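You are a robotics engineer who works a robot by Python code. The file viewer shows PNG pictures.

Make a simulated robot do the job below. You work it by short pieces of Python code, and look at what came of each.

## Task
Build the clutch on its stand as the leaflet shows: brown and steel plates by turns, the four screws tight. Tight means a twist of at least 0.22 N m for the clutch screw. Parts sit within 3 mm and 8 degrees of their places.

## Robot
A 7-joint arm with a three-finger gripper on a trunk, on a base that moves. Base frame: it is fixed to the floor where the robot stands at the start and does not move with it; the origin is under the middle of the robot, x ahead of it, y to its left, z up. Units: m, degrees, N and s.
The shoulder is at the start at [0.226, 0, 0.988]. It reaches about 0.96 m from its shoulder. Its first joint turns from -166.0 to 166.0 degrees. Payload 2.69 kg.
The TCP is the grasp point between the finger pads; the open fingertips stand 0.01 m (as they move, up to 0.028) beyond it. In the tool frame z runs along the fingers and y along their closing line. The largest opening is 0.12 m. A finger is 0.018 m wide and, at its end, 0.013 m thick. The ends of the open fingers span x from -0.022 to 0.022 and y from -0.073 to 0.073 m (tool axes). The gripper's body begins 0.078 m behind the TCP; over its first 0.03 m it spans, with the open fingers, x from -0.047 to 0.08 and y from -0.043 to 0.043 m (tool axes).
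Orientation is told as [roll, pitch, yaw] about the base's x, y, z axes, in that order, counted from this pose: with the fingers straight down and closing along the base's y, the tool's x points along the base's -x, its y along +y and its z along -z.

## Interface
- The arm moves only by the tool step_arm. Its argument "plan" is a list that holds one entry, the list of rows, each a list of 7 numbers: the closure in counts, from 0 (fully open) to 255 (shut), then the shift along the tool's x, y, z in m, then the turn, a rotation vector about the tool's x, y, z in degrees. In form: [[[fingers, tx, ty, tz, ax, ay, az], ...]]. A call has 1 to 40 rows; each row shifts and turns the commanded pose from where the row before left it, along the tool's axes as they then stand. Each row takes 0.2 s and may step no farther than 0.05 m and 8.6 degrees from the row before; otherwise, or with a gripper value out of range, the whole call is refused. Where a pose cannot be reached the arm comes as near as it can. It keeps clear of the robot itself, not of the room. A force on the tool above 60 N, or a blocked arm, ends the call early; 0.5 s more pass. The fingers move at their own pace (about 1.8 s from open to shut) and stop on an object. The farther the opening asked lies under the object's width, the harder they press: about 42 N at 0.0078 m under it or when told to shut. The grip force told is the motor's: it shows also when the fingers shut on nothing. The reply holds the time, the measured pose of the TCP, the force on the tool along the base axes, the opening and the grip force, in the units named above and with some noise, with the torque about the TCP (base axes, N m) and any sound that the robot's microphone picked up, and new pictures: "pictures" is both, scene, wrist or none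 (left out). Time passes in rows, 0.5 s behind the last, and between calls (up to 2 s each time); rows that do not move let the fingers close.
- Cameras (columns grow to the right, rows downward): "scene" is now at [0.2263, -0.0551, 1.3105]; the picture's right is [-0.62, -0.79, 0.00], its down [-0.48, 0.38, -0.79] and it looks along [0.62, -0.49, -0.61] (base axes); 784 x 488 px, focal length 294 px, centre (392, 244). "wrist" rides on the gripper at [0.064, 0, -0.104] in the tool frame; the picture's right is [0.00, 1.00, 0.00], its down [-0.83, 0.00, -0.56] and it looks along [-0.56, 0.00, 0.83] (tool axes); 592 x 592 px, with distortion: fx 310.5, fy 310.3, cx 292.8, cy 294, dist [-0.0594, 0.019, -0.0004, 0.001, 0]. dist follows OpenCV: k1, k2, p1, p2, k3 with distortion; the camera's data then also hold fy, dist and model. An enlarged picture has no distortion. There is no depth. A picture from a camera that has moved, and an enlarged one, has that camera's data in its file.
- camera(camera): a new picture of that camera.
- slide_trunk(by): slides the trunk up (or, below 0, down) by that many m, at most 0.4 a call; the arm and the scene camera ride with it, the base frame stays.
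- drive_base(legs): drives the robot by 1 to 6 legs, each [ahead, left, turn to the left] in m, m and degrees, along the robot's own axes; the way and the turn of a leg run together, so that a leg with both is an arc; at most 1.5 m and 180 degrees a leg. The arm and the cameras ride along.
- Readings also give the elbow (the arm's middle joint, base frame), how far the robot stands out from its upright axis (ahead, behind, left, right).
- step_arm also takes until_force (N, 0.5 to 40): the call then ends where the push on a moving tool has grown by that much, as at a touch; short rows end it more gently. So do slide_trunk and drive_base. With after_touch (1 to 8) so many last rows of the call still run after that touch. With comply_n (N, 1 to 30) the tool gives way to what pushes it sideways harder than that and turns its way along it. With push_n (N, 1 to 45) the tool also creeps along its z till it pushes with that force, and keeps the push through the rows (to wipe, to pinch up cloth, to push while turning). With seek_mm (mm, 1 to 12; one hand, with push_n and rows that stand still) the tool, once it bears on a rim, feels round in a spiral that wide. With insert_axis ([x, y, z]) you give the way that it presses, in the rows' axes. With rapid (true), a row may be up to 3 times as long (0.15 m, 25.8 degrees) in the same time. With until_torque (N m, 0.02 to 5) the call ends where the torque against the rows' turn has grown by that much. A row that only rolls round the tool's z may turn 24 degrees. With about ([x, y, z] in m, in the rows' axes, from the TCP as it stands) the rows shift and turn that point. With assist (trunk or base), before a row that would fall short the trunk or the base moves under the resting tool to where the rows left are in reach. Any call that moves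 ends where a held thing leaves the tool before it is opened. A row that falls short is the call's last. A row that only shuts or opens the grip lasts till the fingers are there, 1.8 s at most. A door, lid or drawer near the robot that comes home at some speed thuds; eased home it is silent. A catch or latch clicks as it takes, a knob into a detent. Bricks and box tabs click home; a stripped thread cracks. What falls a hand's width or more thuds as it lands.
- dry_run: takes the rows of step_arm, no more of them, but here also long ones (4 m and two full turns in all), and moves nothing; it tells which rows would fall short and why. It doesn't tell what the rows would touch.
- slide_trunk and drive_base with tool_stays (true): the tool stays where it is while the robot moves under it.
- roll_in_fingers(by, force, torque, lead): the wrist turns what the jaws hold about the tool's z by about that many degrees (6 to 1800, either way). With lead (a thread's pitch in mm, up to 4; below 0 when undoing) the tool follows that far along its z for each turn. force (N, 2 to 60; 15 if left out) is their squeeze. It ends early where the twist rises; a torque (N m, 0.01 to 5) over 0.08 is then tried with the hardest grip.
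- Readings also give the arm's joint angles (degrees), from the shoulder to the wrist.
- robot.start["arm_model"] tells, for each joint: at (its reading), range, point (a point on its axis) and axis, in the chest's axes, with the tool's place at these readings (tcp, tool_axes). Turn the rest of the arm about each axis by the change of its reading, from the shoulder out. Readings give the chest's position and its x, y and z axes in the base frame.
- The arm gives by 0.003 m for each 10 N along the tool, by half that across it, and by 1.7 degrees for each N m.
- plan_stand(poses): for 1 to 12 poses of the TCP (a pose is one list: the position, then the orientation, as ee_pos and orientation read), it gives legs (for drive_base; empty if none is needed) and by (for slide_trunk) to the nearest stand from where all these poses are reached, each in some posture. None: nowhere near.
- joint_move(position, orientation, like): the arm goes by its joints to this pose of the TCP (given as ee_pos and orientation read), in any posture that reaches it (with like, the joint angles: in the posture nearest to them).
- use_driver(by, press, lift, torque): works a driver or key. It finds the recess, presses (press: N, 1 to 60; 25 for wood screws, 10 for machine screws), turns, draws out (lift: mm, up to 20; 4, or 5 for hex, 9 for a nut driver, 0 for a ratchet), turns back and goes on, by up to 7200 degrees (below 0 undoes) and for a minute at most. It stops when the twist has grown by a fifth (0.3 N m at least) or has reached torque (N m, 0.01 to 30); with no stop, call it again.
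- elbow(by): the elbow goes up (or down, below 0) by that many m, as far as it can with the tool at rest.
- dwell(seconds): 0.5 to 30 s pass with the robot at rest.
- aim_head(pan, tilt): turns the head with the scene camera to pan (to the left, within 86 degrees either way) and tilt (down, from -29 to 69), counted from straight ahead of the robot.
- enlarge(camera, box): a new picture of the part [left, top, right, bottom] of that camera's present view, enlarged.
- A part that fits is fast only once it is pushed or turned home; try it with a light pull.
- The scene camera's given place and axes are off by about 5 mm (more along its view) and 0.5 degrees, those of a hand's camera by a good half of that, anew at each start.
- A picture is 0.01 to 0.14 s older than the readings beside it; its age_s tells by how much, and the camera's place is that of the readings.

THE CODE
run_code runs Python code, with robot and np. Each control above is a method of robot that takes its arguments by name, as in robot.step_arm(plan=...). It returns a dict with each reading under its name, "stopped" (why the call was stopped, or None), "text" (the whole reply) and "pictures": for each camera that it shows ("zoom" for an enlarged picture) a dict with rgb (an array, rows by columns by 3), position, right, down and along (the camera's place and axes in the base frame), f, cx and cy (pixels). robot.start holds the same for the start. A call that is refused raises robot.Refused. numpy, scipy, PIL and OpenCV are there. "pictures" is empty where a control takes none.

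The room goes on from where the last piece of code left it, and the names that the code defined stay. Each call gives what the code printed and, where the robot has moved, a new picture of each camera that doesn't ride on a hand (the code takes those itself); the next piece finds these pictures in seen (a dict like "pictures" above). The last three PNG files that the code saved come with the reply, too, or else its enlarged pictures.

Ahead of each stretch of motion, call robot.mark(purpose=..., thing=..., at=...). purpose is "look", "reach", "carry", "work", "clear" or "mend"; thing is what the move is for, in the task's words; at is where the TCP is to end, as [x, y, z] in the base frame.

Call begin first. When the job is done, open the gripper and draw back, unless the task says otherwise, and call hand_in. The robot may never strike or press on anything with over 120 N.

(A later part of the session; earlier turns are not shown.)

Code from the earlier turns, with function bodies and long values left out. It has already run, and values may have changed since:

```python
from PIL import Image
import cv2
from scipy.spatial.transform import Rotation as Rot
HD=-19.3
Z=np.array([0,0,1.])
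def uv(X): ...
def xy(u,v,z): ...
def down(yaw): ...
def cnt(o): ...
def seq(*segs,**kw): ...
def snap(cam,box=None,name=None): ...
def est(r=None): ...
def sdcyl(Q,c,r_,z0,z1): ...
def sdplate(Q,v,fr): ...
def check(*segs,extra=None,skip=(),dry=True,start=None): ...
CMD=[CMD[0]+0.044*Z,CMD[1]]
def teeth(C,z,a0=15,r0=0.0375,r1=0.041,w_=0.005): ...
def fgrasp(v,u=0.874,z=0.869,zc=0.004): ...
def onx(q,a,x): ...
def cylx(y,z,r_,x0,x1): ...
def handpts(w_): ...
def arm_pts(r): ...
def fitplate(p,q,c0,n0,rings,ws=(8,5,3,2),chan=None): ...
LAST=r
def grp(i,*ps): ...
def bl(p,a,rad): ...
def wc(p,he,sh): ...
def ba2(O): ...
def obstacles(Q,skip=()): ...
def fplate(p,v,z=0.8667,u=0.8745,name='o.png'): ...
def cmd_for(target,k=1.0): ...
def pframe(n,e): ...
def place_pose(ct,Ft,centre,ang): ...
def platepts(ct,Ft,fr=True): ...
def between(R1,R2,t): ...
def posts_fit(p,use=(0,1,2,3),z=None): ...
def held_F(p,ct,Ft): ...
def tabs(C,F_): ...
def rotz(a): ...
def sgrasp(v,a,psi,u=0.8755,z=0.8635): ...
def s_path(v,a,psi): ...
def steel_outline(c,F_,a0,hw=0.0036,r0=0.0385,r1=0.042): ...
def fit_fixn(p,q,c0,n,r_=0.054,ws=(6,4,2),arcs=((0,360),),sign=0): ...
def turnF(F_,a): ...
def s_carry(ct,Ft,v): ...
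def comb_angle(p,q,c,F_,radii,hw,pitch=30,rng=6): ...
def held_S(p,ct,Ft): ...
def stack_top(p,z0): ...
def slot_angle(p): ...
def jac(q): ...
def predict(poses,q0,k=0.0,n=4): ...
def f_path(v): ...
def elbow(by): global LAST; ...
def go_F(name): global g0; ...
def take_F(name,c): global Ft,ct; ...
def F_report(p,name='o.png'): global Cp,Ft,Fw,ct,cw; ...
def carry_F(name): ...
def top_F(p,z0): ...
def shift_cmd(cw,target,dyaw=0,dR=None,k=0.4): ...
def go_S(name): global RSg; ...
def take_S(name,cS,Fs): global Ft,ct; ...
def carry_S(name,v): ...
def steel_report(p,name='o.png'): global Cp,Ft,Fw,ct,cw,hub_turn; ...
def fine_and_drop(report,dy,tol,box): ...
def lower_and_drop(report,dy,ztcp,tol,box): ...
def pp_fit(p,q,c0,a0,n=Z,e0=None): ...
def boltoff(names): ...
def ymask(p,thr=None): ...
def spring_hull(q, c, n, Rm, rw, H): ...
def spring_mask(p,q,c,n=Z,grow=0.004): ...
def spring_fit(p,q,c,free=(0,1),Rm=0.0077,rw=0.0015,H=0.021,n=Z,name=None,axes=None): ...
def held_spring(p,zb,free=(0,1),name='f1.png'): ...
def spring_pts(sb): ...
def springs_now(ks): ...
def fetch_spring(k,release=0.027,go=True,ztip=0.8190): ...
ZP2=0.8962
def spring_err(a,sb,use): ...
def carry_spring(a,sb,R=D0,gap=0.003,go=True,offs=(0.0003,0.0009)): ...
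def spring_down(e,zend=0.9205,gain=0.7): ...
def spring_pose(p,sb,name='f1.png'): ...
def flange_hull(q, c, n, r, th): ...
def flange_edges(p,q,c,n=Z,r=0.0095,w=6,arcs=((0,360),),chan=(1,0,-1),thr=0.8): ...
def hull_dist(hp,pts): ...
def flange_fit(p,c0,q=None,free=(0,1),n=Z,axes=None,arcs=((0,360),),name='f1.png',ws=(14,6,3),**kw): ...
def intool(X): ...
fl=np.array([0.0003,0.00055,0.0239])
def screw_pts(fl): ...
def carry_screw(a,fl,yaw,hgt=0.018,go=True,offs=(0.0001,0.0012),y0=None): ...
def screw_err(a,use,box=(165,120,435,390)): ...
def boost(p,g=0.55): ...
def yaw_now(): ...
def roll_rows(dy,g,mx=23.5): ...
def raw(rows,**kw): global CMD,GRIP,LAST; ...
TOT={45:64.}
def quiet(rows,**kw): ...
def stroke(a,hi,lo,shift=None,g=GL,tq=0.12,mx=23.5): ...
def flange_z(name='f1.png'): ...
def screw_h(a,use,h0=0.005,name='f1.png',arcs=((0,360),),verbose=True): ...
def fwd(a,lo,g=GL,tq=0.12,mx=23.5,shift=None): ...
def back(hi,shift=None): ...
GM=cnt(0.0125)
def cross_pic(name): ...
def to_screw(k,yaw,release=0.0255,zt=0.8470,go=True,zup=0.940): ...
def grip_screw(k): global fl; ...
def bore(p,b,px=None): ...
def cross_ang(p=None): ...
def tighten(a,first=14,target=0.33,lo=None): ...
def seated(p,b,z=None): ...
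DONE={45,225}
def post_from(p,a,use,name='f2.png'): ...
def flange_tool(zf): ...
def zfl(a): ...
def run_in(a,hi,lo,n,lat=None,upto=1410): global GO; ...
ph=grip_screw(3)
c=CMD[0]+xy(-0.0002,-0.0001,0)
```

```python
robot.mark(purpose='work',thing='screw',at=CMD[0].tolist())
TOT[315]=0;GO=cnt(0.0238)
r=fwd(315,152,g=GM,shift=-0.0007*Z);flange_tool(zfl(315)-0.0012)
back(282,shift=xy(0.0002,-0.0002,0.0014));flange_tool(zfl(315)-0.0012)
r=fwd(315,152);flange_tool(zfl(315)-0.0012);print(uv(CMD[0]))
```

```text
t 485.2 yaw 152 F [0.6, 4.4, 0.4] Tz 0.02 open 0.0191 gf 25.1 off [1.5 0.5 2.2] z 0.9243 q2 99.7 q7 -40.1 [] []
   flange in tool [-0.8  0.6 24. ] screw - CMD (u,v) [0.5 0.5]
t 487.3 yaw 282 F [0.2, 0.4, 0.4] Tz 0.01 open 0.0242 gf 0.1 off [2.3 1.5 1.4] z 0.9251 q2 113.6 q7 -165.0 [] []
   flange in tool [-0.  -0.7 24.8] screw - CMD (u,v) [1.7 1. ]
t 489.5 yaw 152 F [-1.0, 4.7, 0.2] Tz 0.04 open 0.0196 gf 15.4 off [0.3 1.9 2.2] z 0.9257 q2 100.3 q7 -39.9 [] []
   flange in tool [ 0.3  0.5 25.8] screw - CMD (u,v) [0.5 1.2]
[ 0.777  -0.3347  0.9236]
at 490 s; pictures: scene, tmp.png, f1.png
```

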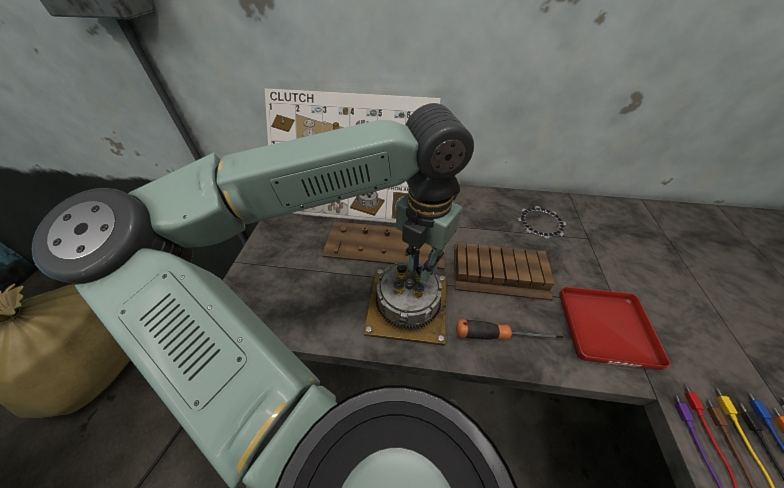

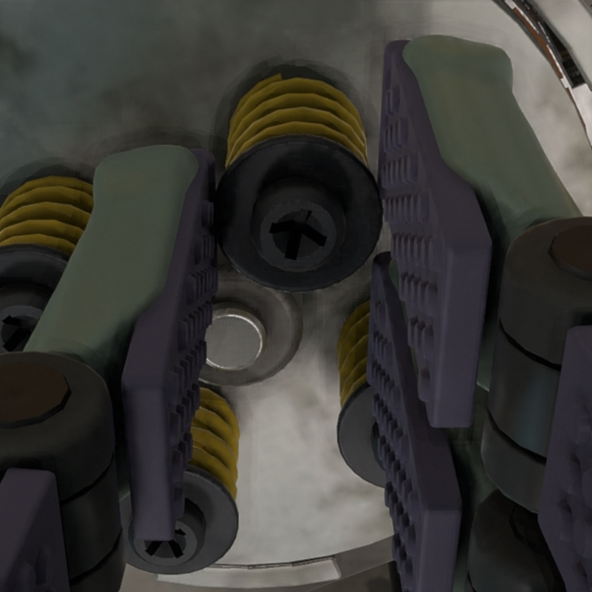

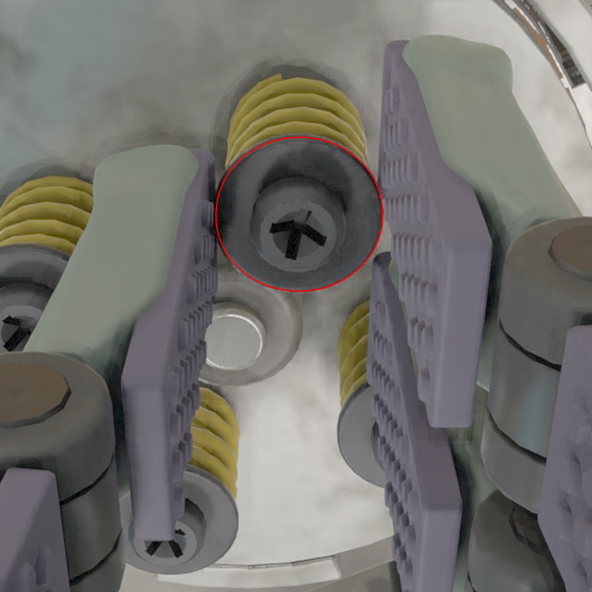

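```python
def run_in(a,hi,lo,n,lat=None,upto=1410,zoff=0.0):
    global GO
    r=None
    for i in range(n):
        rem=upto-TOT[a]
        if rem<20: break
        zf=ZP2+0.0012+max(0,1450-TOT[a]-70)*0.0045/1450
        GO=cnt(0.0242 if zf>ZP2+0.0038 else 0.0236)
        dz=zf+0.0245+zoff-CMD[0][2];sh=dz*Z if dz<-0.0006 else None
        if i==0 and lat is not None: sh=lat+min(dz,0)*Z
        back(hi,shift=sh);r=fwd(a,max(lo,hi-rem))
        if r['stopped']: break
    print('total',round(TOT[a]));return r
r=run_in(315,282,152,5,lat=xy(-0.0003,0.0002,0),zoff=-0.0026);flange_tool(zfl(315)-0.0006)
```

```text
t 492.0 yaw 282 F [-0.2, 0.9, 0.1] Tz -0.01 open 0.0236 gf 0.1 off [-0.1  1.8 -0.3] z 0.9228 q2 113.7 q7 -165.0 [] []
t 494.1 yaw 152 F [1.9, 6.1, 0.4] Tz -0.03 open 0.0187 gf 11.2 off [ 1.6  1.7 -0.3] z 0.9229 q2 97.8 q7 -40.8 [] []
t 497.1 yaw 282 F [-0.2, 0.8, -0.1] Tz 0.01 open 0.0243 gf 0.1 off [ 1.3  1.4 -0.4] z 0.9227 q2 113.9 q7 -164.8 [] []
t 499.1 yaw 152 F [0.6, 3.4, 0.1] Tz 0.03 open 0.019 gf 11.7 off [0.6 1.9 0.2] z 0.9232 q2 98.0 q7 -40.8 [] []
t 501.3 yaw 282 F [0.0, -0.1, 0.3] Tz 0.0 open 0.0244 gf 0.1 off [1.9 1.4 3.3] z 0.9252 q2 111.0 q7 -166.2 [] []
t 503.3 yaw 152 F [1.1, 2.8, 1.7] Tz 0.02 open 0.0192 gf 11.9 off [1.3 1.4 1.9] z 0.9239 q2 99.5 q7 -40.3 [] []
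t 505.5 yaw 282 F [-0.2, 0.9, -0.8] Tz -0.03 open 0.0237 gf 0.2 off [1.1 1.7 0.9] z 0.9231 q2 112.7 q7 -165.3 [] []
t 507.6 yaw 152 F [0.7, 1.4, 0.9] Tz 0.03 open 0.0191 gf 12.3 off [2.  0.7 2.1] z 0.924 q2 99.5 q7 -40.1 [] []
t 509.9 yaw 282 F [0.7, 0.1, 0.1] Tz -0.01 open 0.0232 gf 0.0 off [0.4 2.2 0.9] z 0.9222 q2 113.3 q7 -165.0 [] []
t 512.2 yaw 152 F [2.8, 2.4, -0.1] Tz 0.01 open 0.0187 gf 11.2 off [ 1.   1.7 -0.3] z 0.9209 q2 98.5 q7 -40.4 [] []
total 906
   flange in tool [-0.1  0.5 22.5] screw - CMD (u,v) [0.8 1.4]
at 512 s; pictures: scene, tmp.png, f1.png
```

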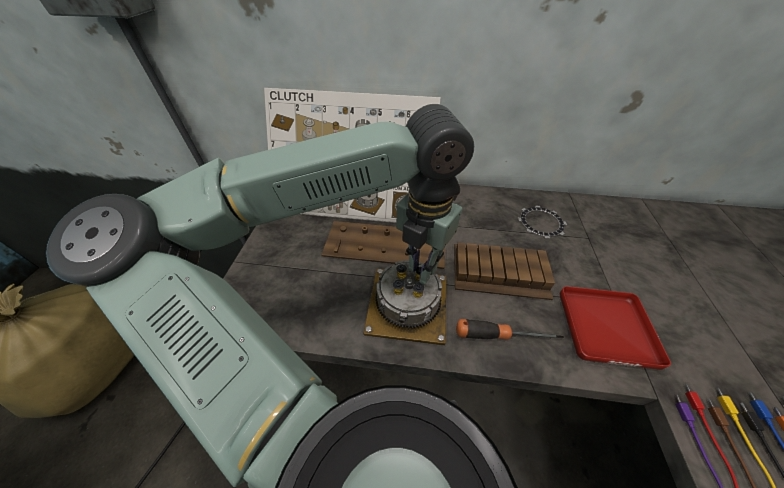

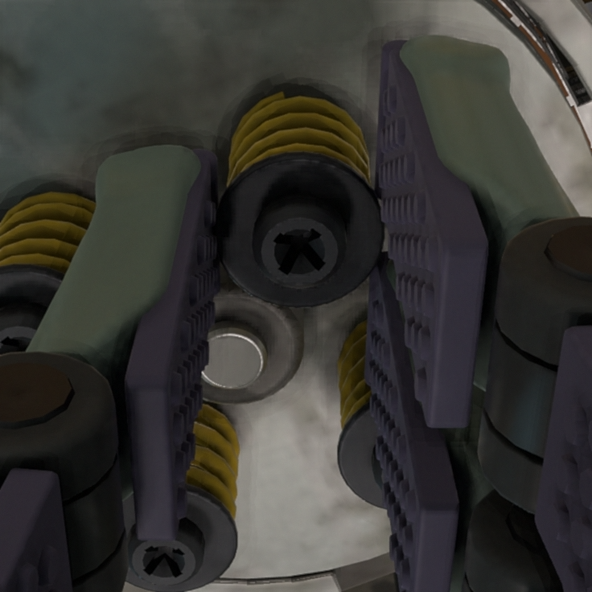

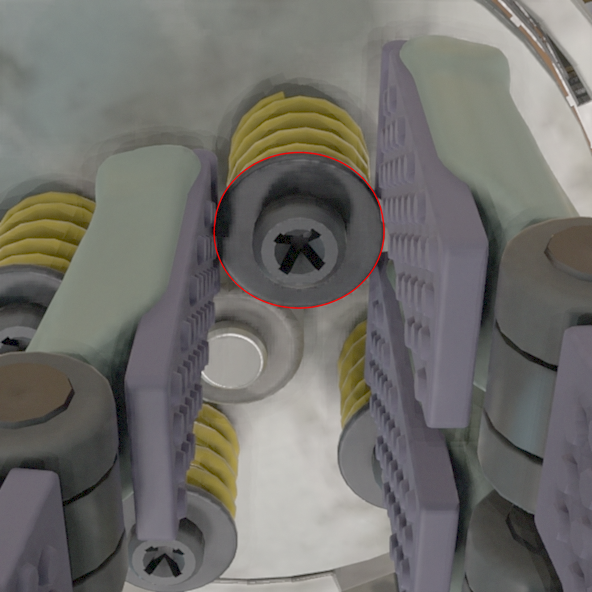

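```python
r=run_in(315,282,152,4,upto=1400,zoff=-0.0019);flange_tool(zfl(315)-0.0006)
```

```text
t 514.3 yaw 282 F [0.0, 0.0, 0.0] Tz 0.0 open 0.0235 gf 0.1 off [0.7 0.7 0.8] z 0.9219 q2 111.9 q7 -165.9 [] []
t 516.3 yaw 152 F [0.6, 3.1, 1.3] Tz 0.03 open 0.0186 gf 11.7 off [0.9 2.2 0.5] z 0.9218 q2 99.9 q7 -40.2 [] []
t 518.5 yaw 282 F [0.4, -0.2, -1.1] Tz -0.03 open 0.0233 gf 0.1 off [ 0.1  1.6 -0.5] z 0.921 q2 113.3 q7 -165.1 [] []
t 520.6 yaw 152 F [1.1, 3.3, 0.3] Tz -0.01 open 0.0193 gf 11.2 off [ 1.4  1.5 -0.9] z 0.9205 q2 99.1 q7 -40.1 [] []
t 522.7 yaw 282 F [-0.1, -0.1, 0.0] Tz -0.01 open 0.0229 gf 0.1 off [ 0.5 -0.1  1.9] z 0.9231 q2 112.2 q7 -165.8 [] []
t 524.8 yaw 186 F [-0.9, -0.2, -0.2] Tz -0.01 open 0.0152 gf 0.1 off [-0.4 -0.7  4.5] z 0.9257 q2 99.5 q7 -74.1 [] ['stopped in row 7: the held thing left the tool; the commanded pose is now the measured one']
total 1262
   flange in tool [ 0.2 -1.  28.3] screw - CMD (u,v) [-0.   0.5]
at 525 s; pictures: scene, tmp.png, f1.png
```

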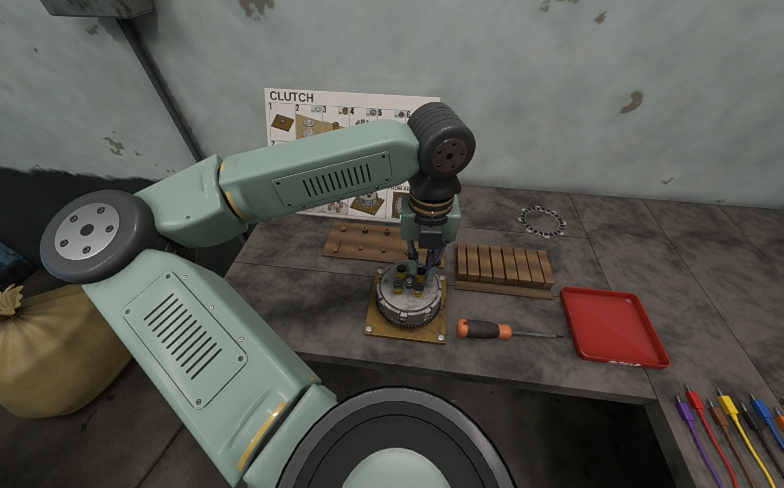

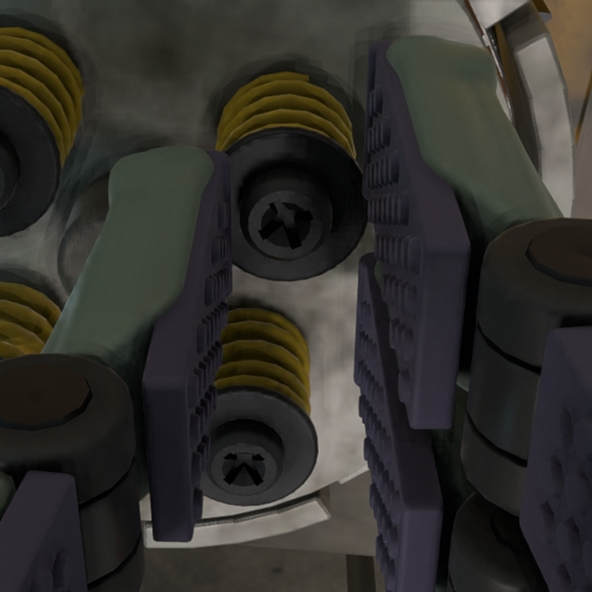

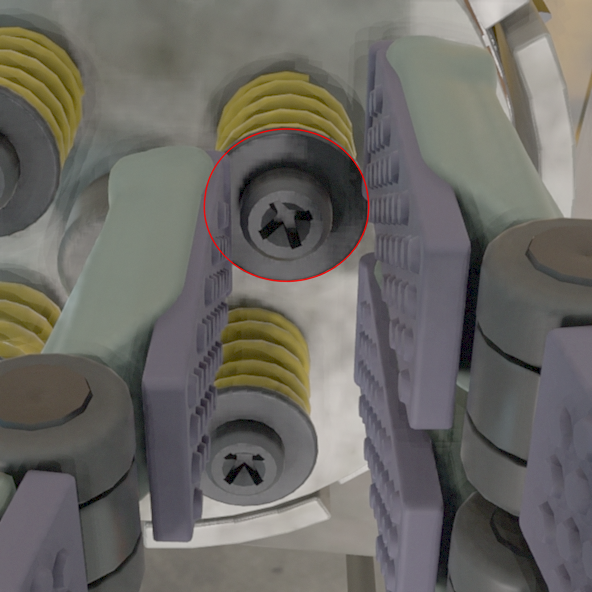

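```python
robot.mark(purpose='mend',thing='screw',at=xy(0.7777,-0.3332,0.921).tolist())
CMD=[est()[0]-xy(0.0010,0.0014,0.0008),CMD[1]]
sh=xy(0.0008,0.0016,-0.0047);GO=cnt(0.0238)
y_=yaw_now();rows=[[GO,0,0,0,0,0,0]]+roll_rows(208-y_,GO);Rr=down(HD+208)
for i in range(4):
    rows.append([GO,*(Rr.T@sh/4),0,0,-7]);Rr=Rr@Rot.from_rotvec([0,0,-7],degrees=True).as_matrix()
rows+=roll_rows(282-236,GO)
r=quiet(rows);flange_tool(zfl(315)-0.0006)
```

```text
t 527.0 yaw 282 F [0.2, -0.5, -0.4] Tz 0.0 open 0.0233 gf 0.0 off [0.2 1.3 1.1] z 0.9214 q2 114.4 q7 -164.5 [] []
   flange in tool [-1.5  1.1 24. ] screw - CMD (u,v) [1.8 0.3]
at 527 s; pictures: scene, tmp.png, f1.png
```

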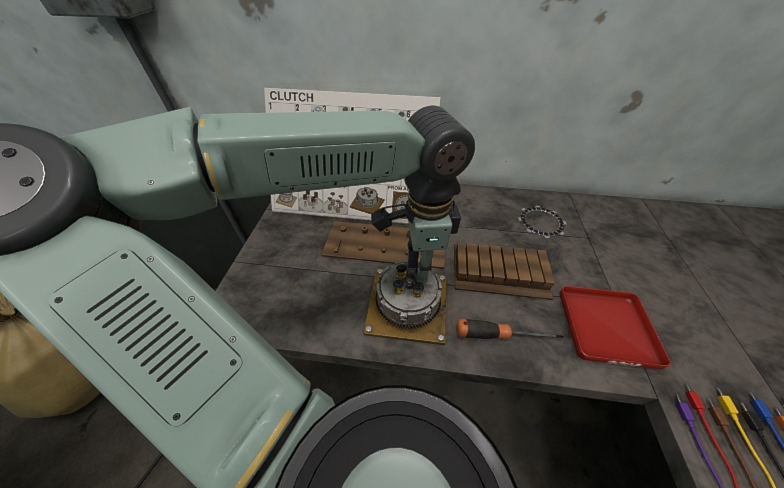

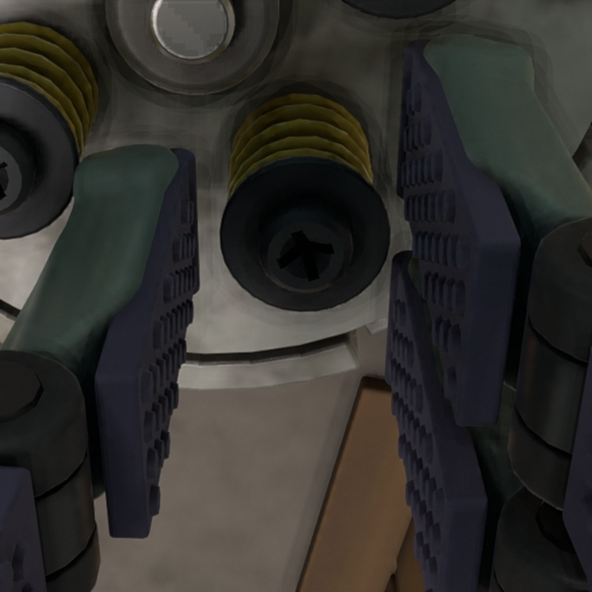

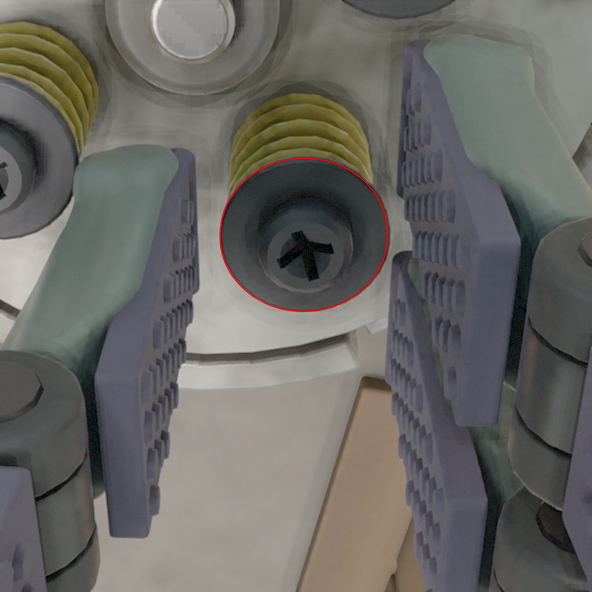

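```python
robot.mark(purpose='work',thing='screw',at=CMD[0].tolist())
r=fwd(315,154,g=GM,mx=17,shift=CMD[1]@np.array([-0.0007,0.0004,0.0005]));print(TOT);flange_tool(zfl(315)-0.0006)
```

```text
t 529.8 yaw 154 F [2.2, -0.8, -0.8] Tz 0.04 open 0.0191 gf 27.7 off [2.1 1.5 1. ] z 0.9207 q2 98.2 q7 -42.5 [] []
{45: np.float64(1446.838343660162), 225: np.float64(1453.383984920194), 135: np.float64(1403.0000000000014), 315: np.float64(1390.226198179303)}
   flange in tool [-1.5  0.5 23.7] screw - CMD (u,v) [0.7 1.7]
at 530 s; pictures: scene, tmp.png, f1.png
```

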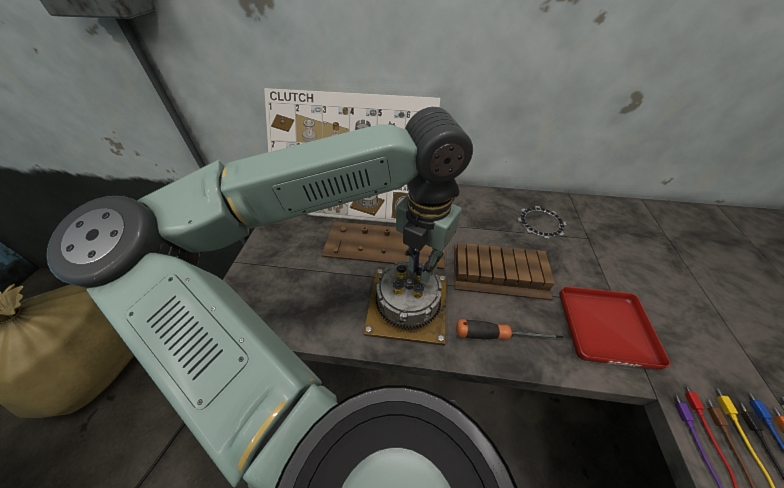

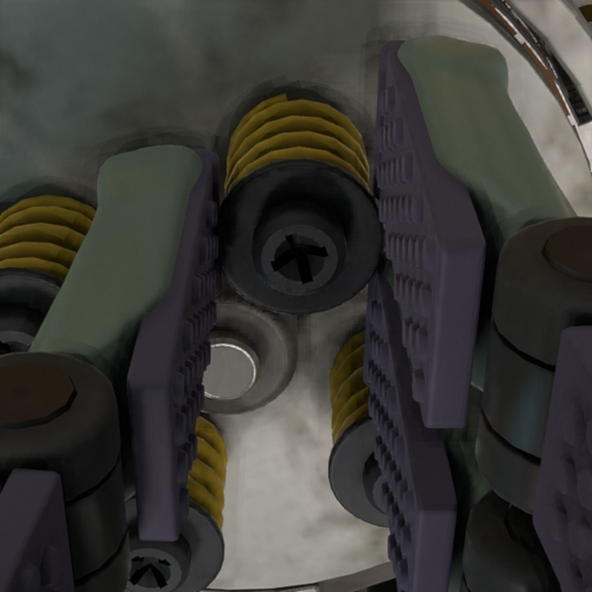

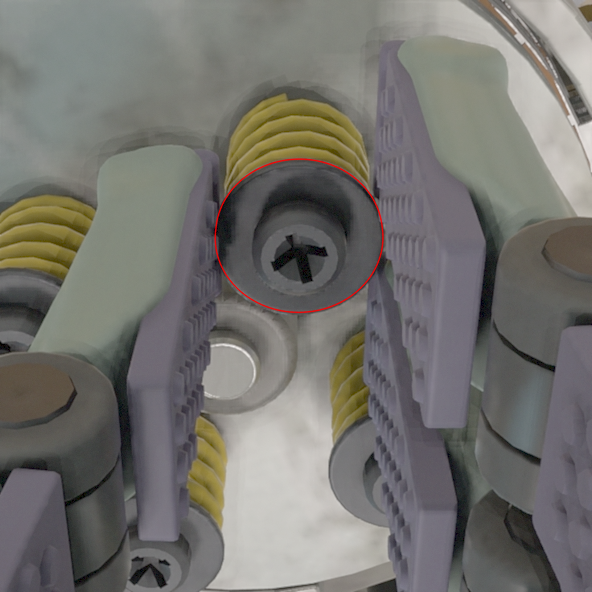

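```python
GO=cnt(0.0236)
back(282,shift=xy(-0.0002,0.0002,0.0));flange_tool(zfl(315)-0.0006)
r=quiet([[255,0,0,0,0,0,0]]+[[255,0,0,0,0,0,a_] for a_ in (12,12,10,7,5,3,2.5)])
t0_=r['wrist_torque'][2]
tq=tighten(315,first=float(np.clip((0.33-t0_)/0.013,2,16)),lo=154)
```

```text
t 532.1 yaw 282 F [0.5, -0.1, -0.4] Tz 0.0 open 0.0235 gf 0.1 off [1.7 1.5 0.6] z 0.92 q2 110.7 q7 -166.0 [] []
   flange in tool [-1.7 -0.1 23.1] screw - CMD (u,v) [ 2.1 -0. ]
t 534.7 yaw 230 F [-3.6, 0.9, -0.7] Tz 0.28 open 0.0187 gf 41.7 off [ 1.6  2.5 -1.3] z 0.9185 q2 103.2 q7 -117.8 [] []
t 535.3 yaw 227 F [-1.8, 0.0, 0.9] Tz 0.3 open 0.0187 gf 41.7 off [ 1.5  3.1 -1.6] z 0.9183 q2 102.7 q7 -114.1 [] []
  twist 0.295
t 536.3 yaw 224 F [-3.1, 0.5, -0.9] Tz 0.34 open 0.0187 gf 42.7 off [ 1.3  2.6 -1.3] z 0.9185 q2 102.4 q7 -111.4 [] []
  twist 0.275
t 537.6 yaw 219 F [-1.9, -0.4, 0.8] Tz 0.23 open 0.0182 gf 41.3 off [ 1.3  2.9 -1.6] z 0.9182 q2 101.8 q7 -106.7 [] []
t 538.6 yaw 211 F [-3.5, 1.5, -0.6] Tz 0.16 open 0.0186 gf 41.6 off [ 1.8  3.  -1.3] z 0.9185 q2 100.7 q7 -98.6 [] []
t 540.2 yaw 197 F [-0.4, -0.7, 0.0] Tz 0.21 open 0.0185 gf 41.8 off [ 1.   2.5 -1.9] z 0.9179 q2 98.3 q7 -85.7 [] []
turned 33.7
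at 540 s; pictures: scene, tmp.png, c1.png, cmp.png
```

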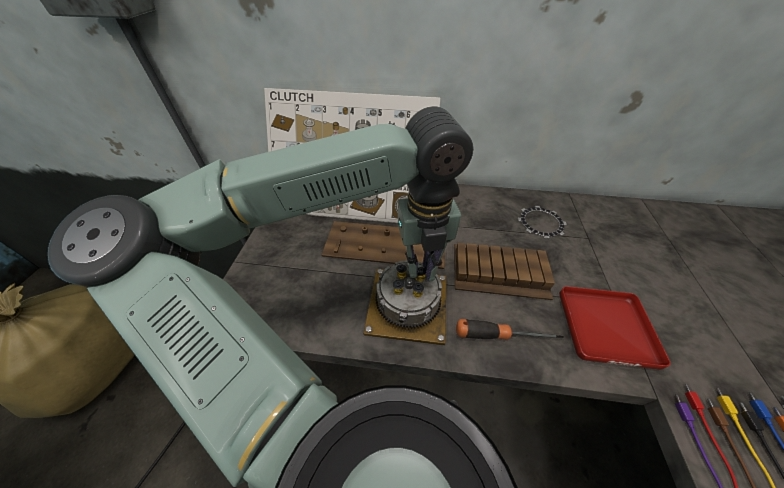

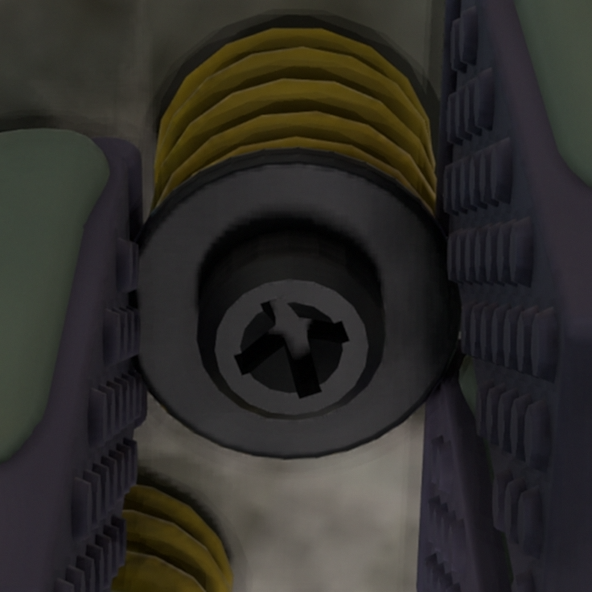

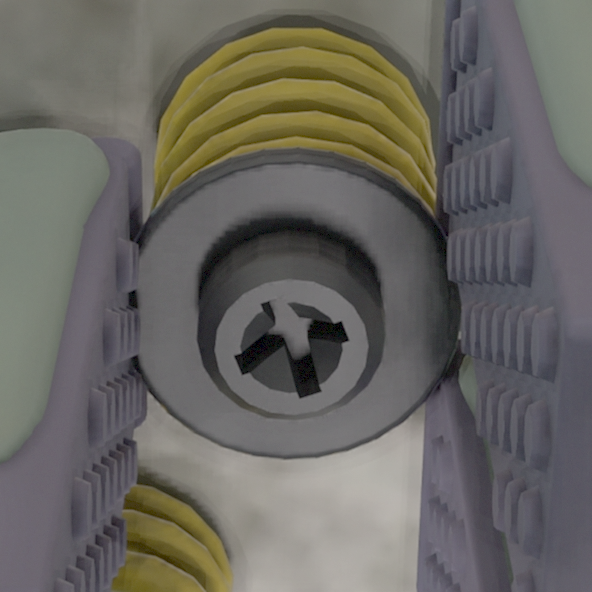

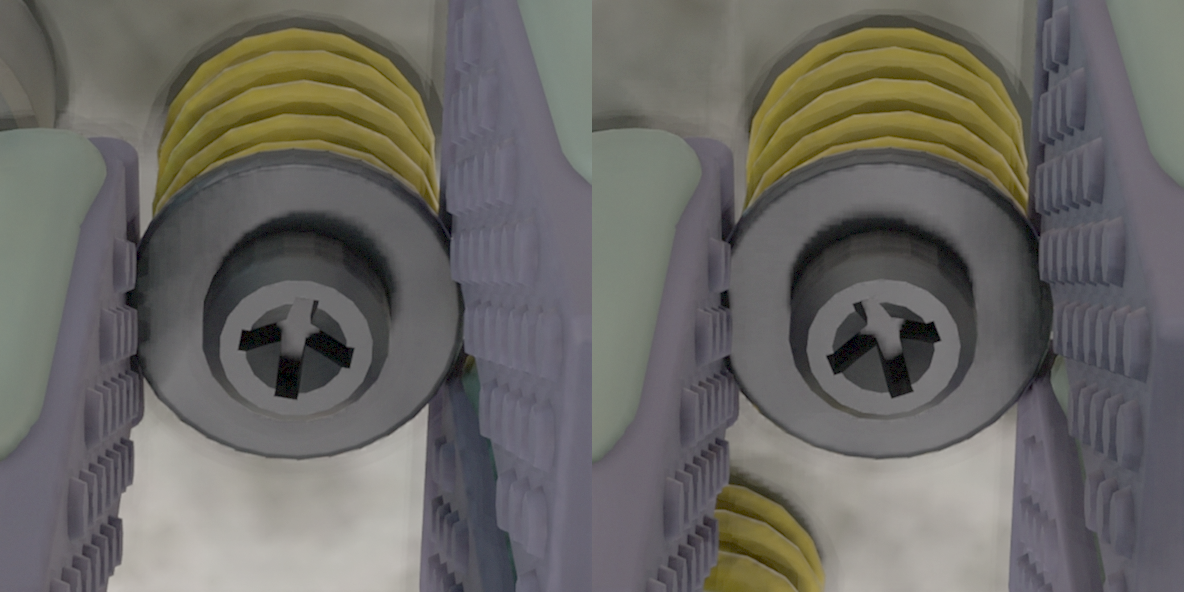

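```python
robot.mark(purpose='work',thing='screw',at=(CMD[0]+0.0025*Z).tolist())
rows=[[GO,0,0,0,0,0,0]];Rr=CMD[1].copy();sh=xy(0.0003,-0.0008,0.0024)
for i in range(3):
    rows.append([GO,*(Rr.T@sh/3),0,0,-8]);Rr=Rr@Rot.from_rotvec([0,0,-8],degrees=True).as_matrix()
quiet(rows);c_=flange_tool(zfl(315)-0.0006)
```

```text
t 541.7 yaw 221 F [-1.3, 0.2, -0.3] Tz 0.03 open 0.0231 gf 0.1 off [ 2.4  2.  -1. ] z 0.9213 q2 102.2 q7 -108.4 [] []
   flange in tool [-0.1 -1.4 24.3] screw - CMD (u,v) [1.5 3. ]
at 542 s; pictures: scene, tmp.png, f1.png
```

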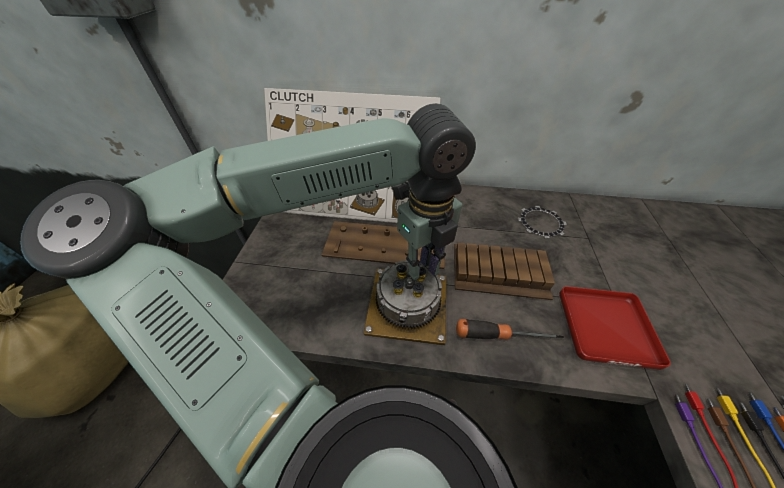

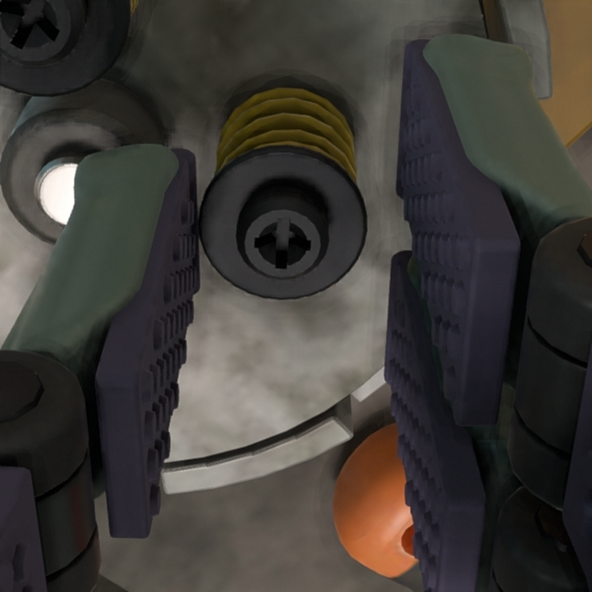

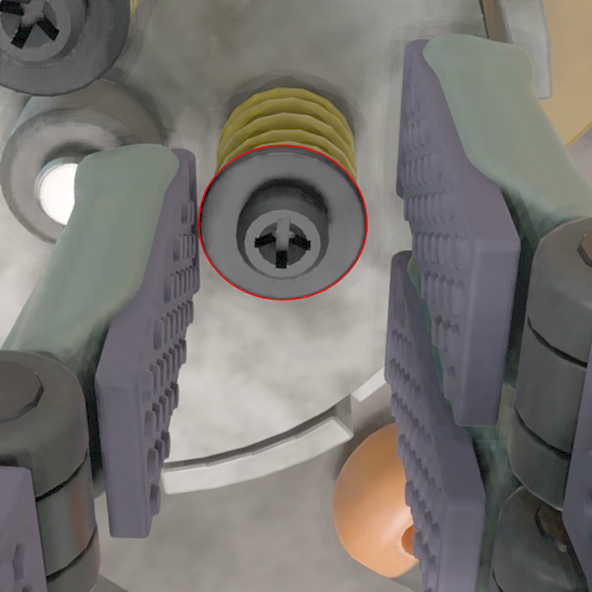

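```python
r=quiet([[GO,0,-0.0014,0,0,0,0],[255,0,0,0,0,0,0]]+[[255,0,0,0,0,0,1.5]]*3)
ca=cross_pic('c0.png')
def twist(n=2):
    t=[LAST['wrist_torque'][2]]+[robot.dwell(seconds=0.5)['wrist_torque'][2] for _ in range(n)];print('twist',t,round(np.mean(t),3));return np.mean(t)
tq=twist()
```

```text
t 543.4 yaw 216 F [0.3, 0.8, 0.6] Tz 0.17 open 0.0194 gf 41.0 off [ 1.5  2.7 -1.8] z 0.9204 q2 101.5 q7 -104.1 [] []
twist [0.17, 0.14, 0.15] 0.153
at 544 s; pictures: scene, tmp.png, c0.png
```

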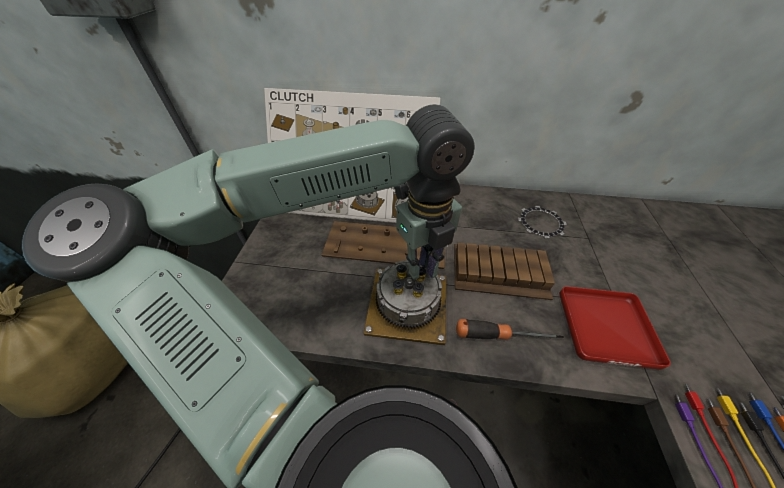

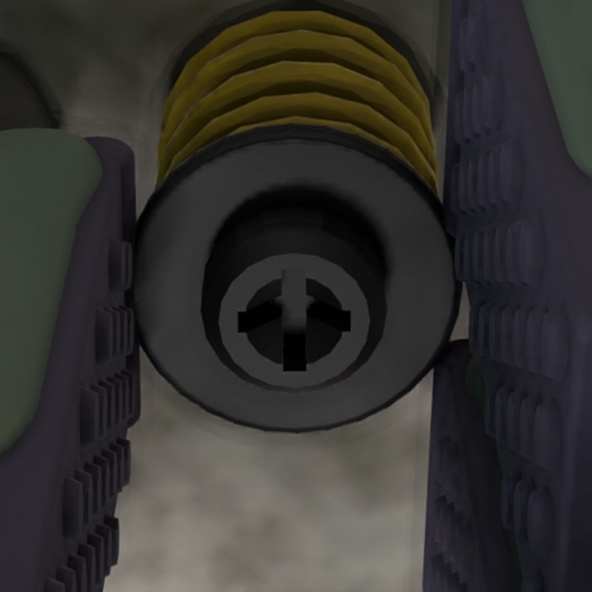

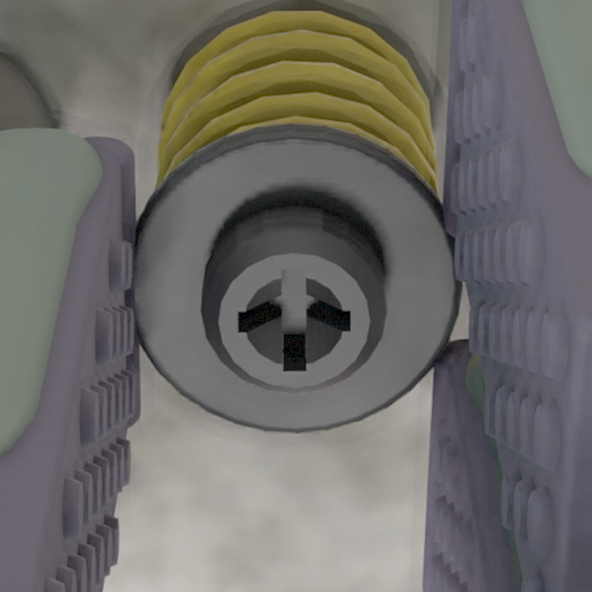

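```python
r=quiet([[255,0,0,0,0,0,2.0]]*3)
tq=twist();cb=cross_pic('c1.png');Image.fromarray(np.concatenate([ca,cb],1)).save('cmp.png')
```

```text
t 545.2 yaw 210 F [-1.0, -1.6, 0.8] Tz 0.2 open 0.0187 gf 41.9 off [ 1.6  2.3 -1.5] z 0.9207 q2 100.9 q7 -98.6 [] []
twist [0.2, 0.2, 0.16] 0.187
at 546 s; pictures: scene, tmp.png, c1.png, cmp.png
```

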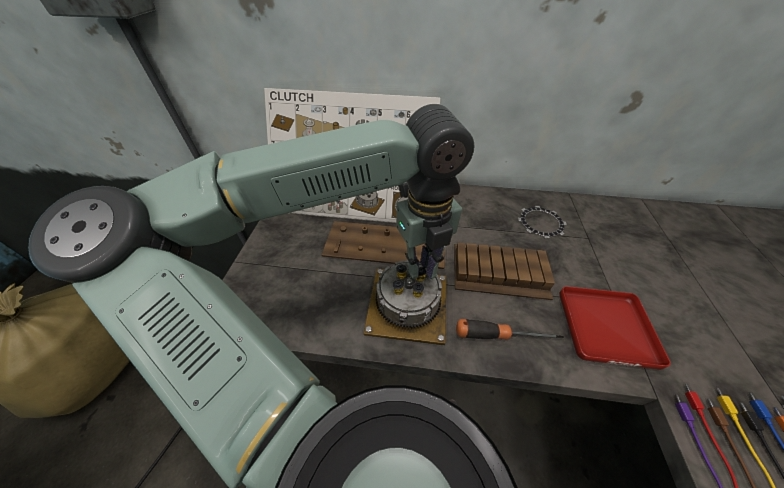

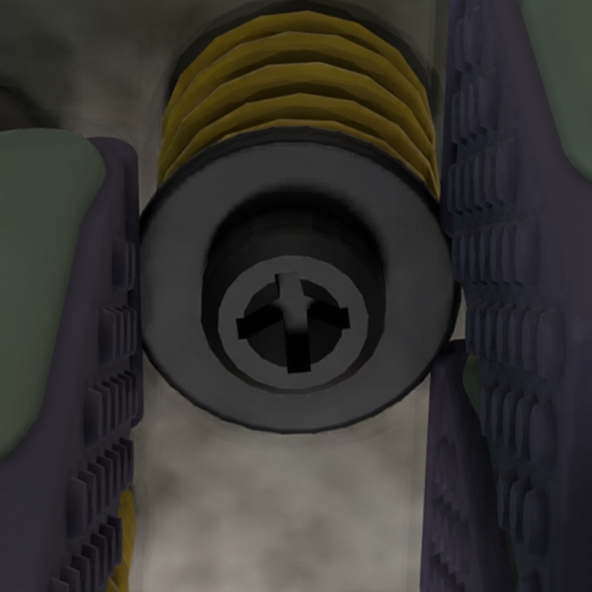

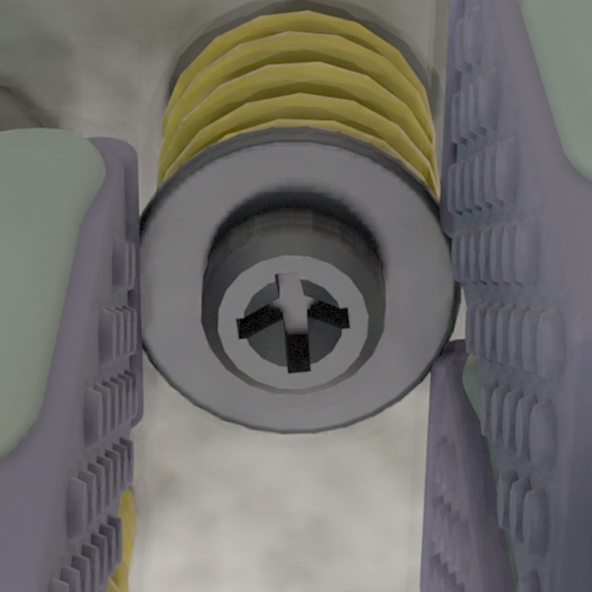

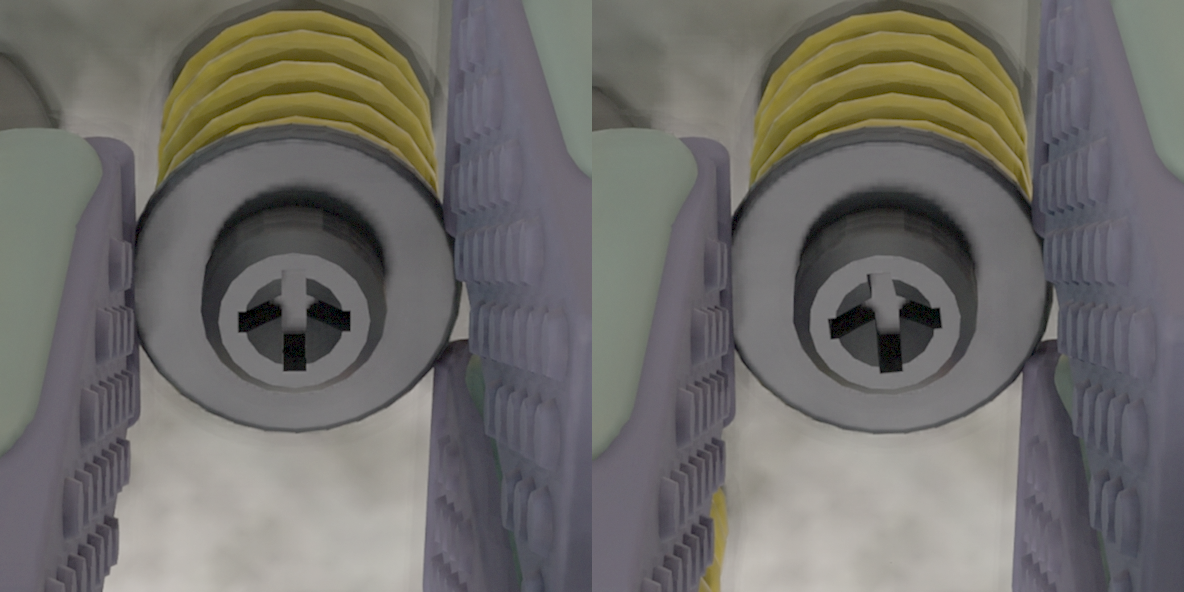

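```python
r=quiet([[255,0,0,0,0,0,1.75]]*4)
tq=twist();cc=cross_pic('c1.png');Image.fromarray(np.concatenate([cb,cc],1)).save('cmp.png')
```

```text
t 547.4 yaw 203 F [2.0, 0.4, 9.5] Tz -0.06 open 0.008 gf 41.8 off [2.7 2.8 3.2] z 0.9254 q2 99.6 q7 -91.4 [] []
twist [-0.06, 0.04, 0.02] 0.0
at 548 s; pictures: scene, tmp.png, c1.png, cmp.png
```

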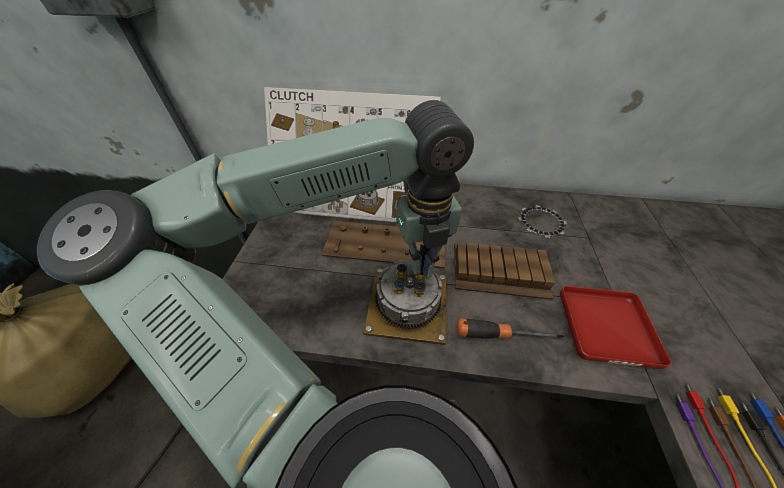

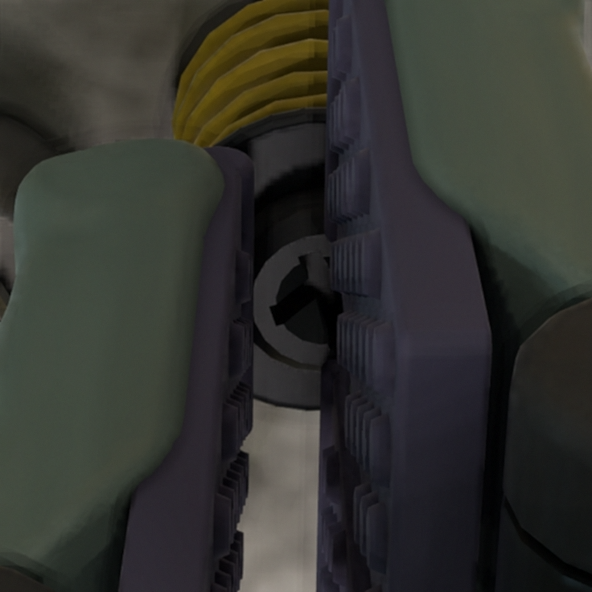

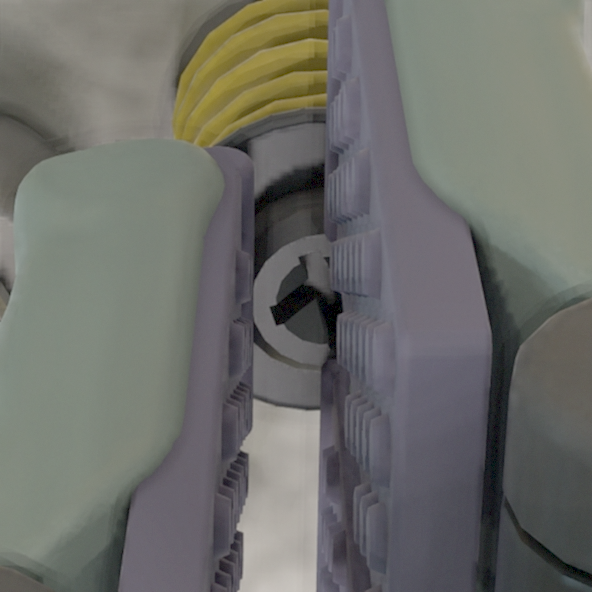

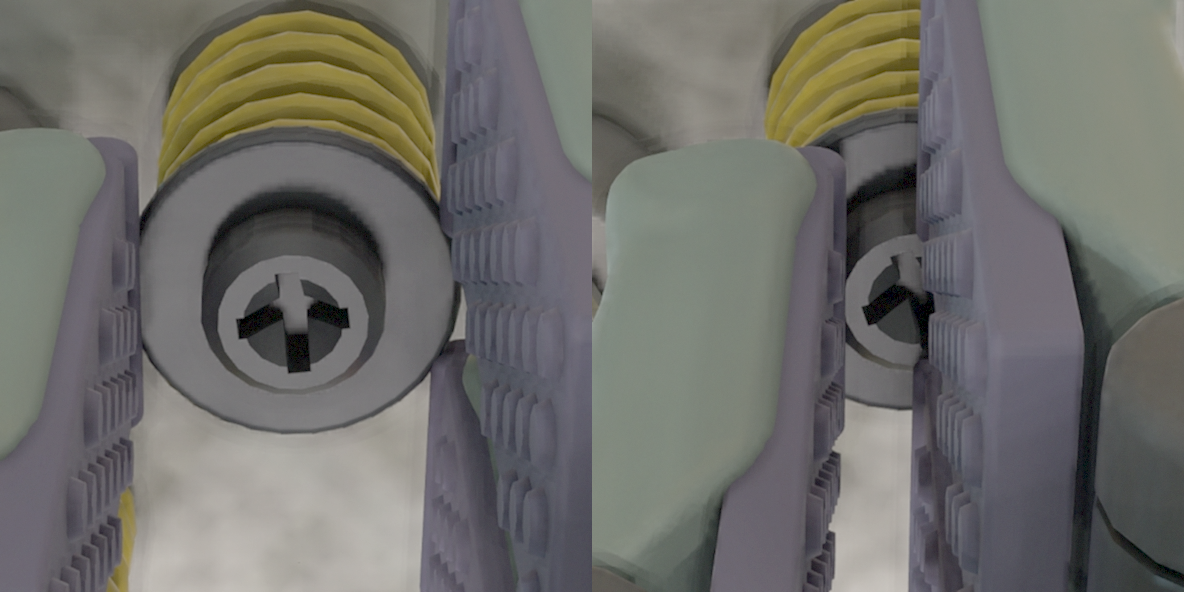

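```python
robot.mark(purpose='mend',thing='screw',at=est()[0].tolist())
r=quiet([[255,0,0,-0.0012,0,0,1.0]]+[[255,0,0,0,0,0,2.0]]*5)
tq=twist();cd=cross_pic('c1.png');Image.fromarray(np.concatenate([cc,cd],1)).save('cmp.png')
```

```text
t 550.0 yaw 192 F [3.9, 2.7, 8.3] Tz 0.24 open 0.006 gf 40.4 off [2.4 2.8 2. ] z 0.9254 q2 99.2 q7 -81.0 [] []
twist [0.24, 0.21, 0.19] 0.213
at 551 s; pictures: scene, tmp.png, c1.png, cmp.png
```

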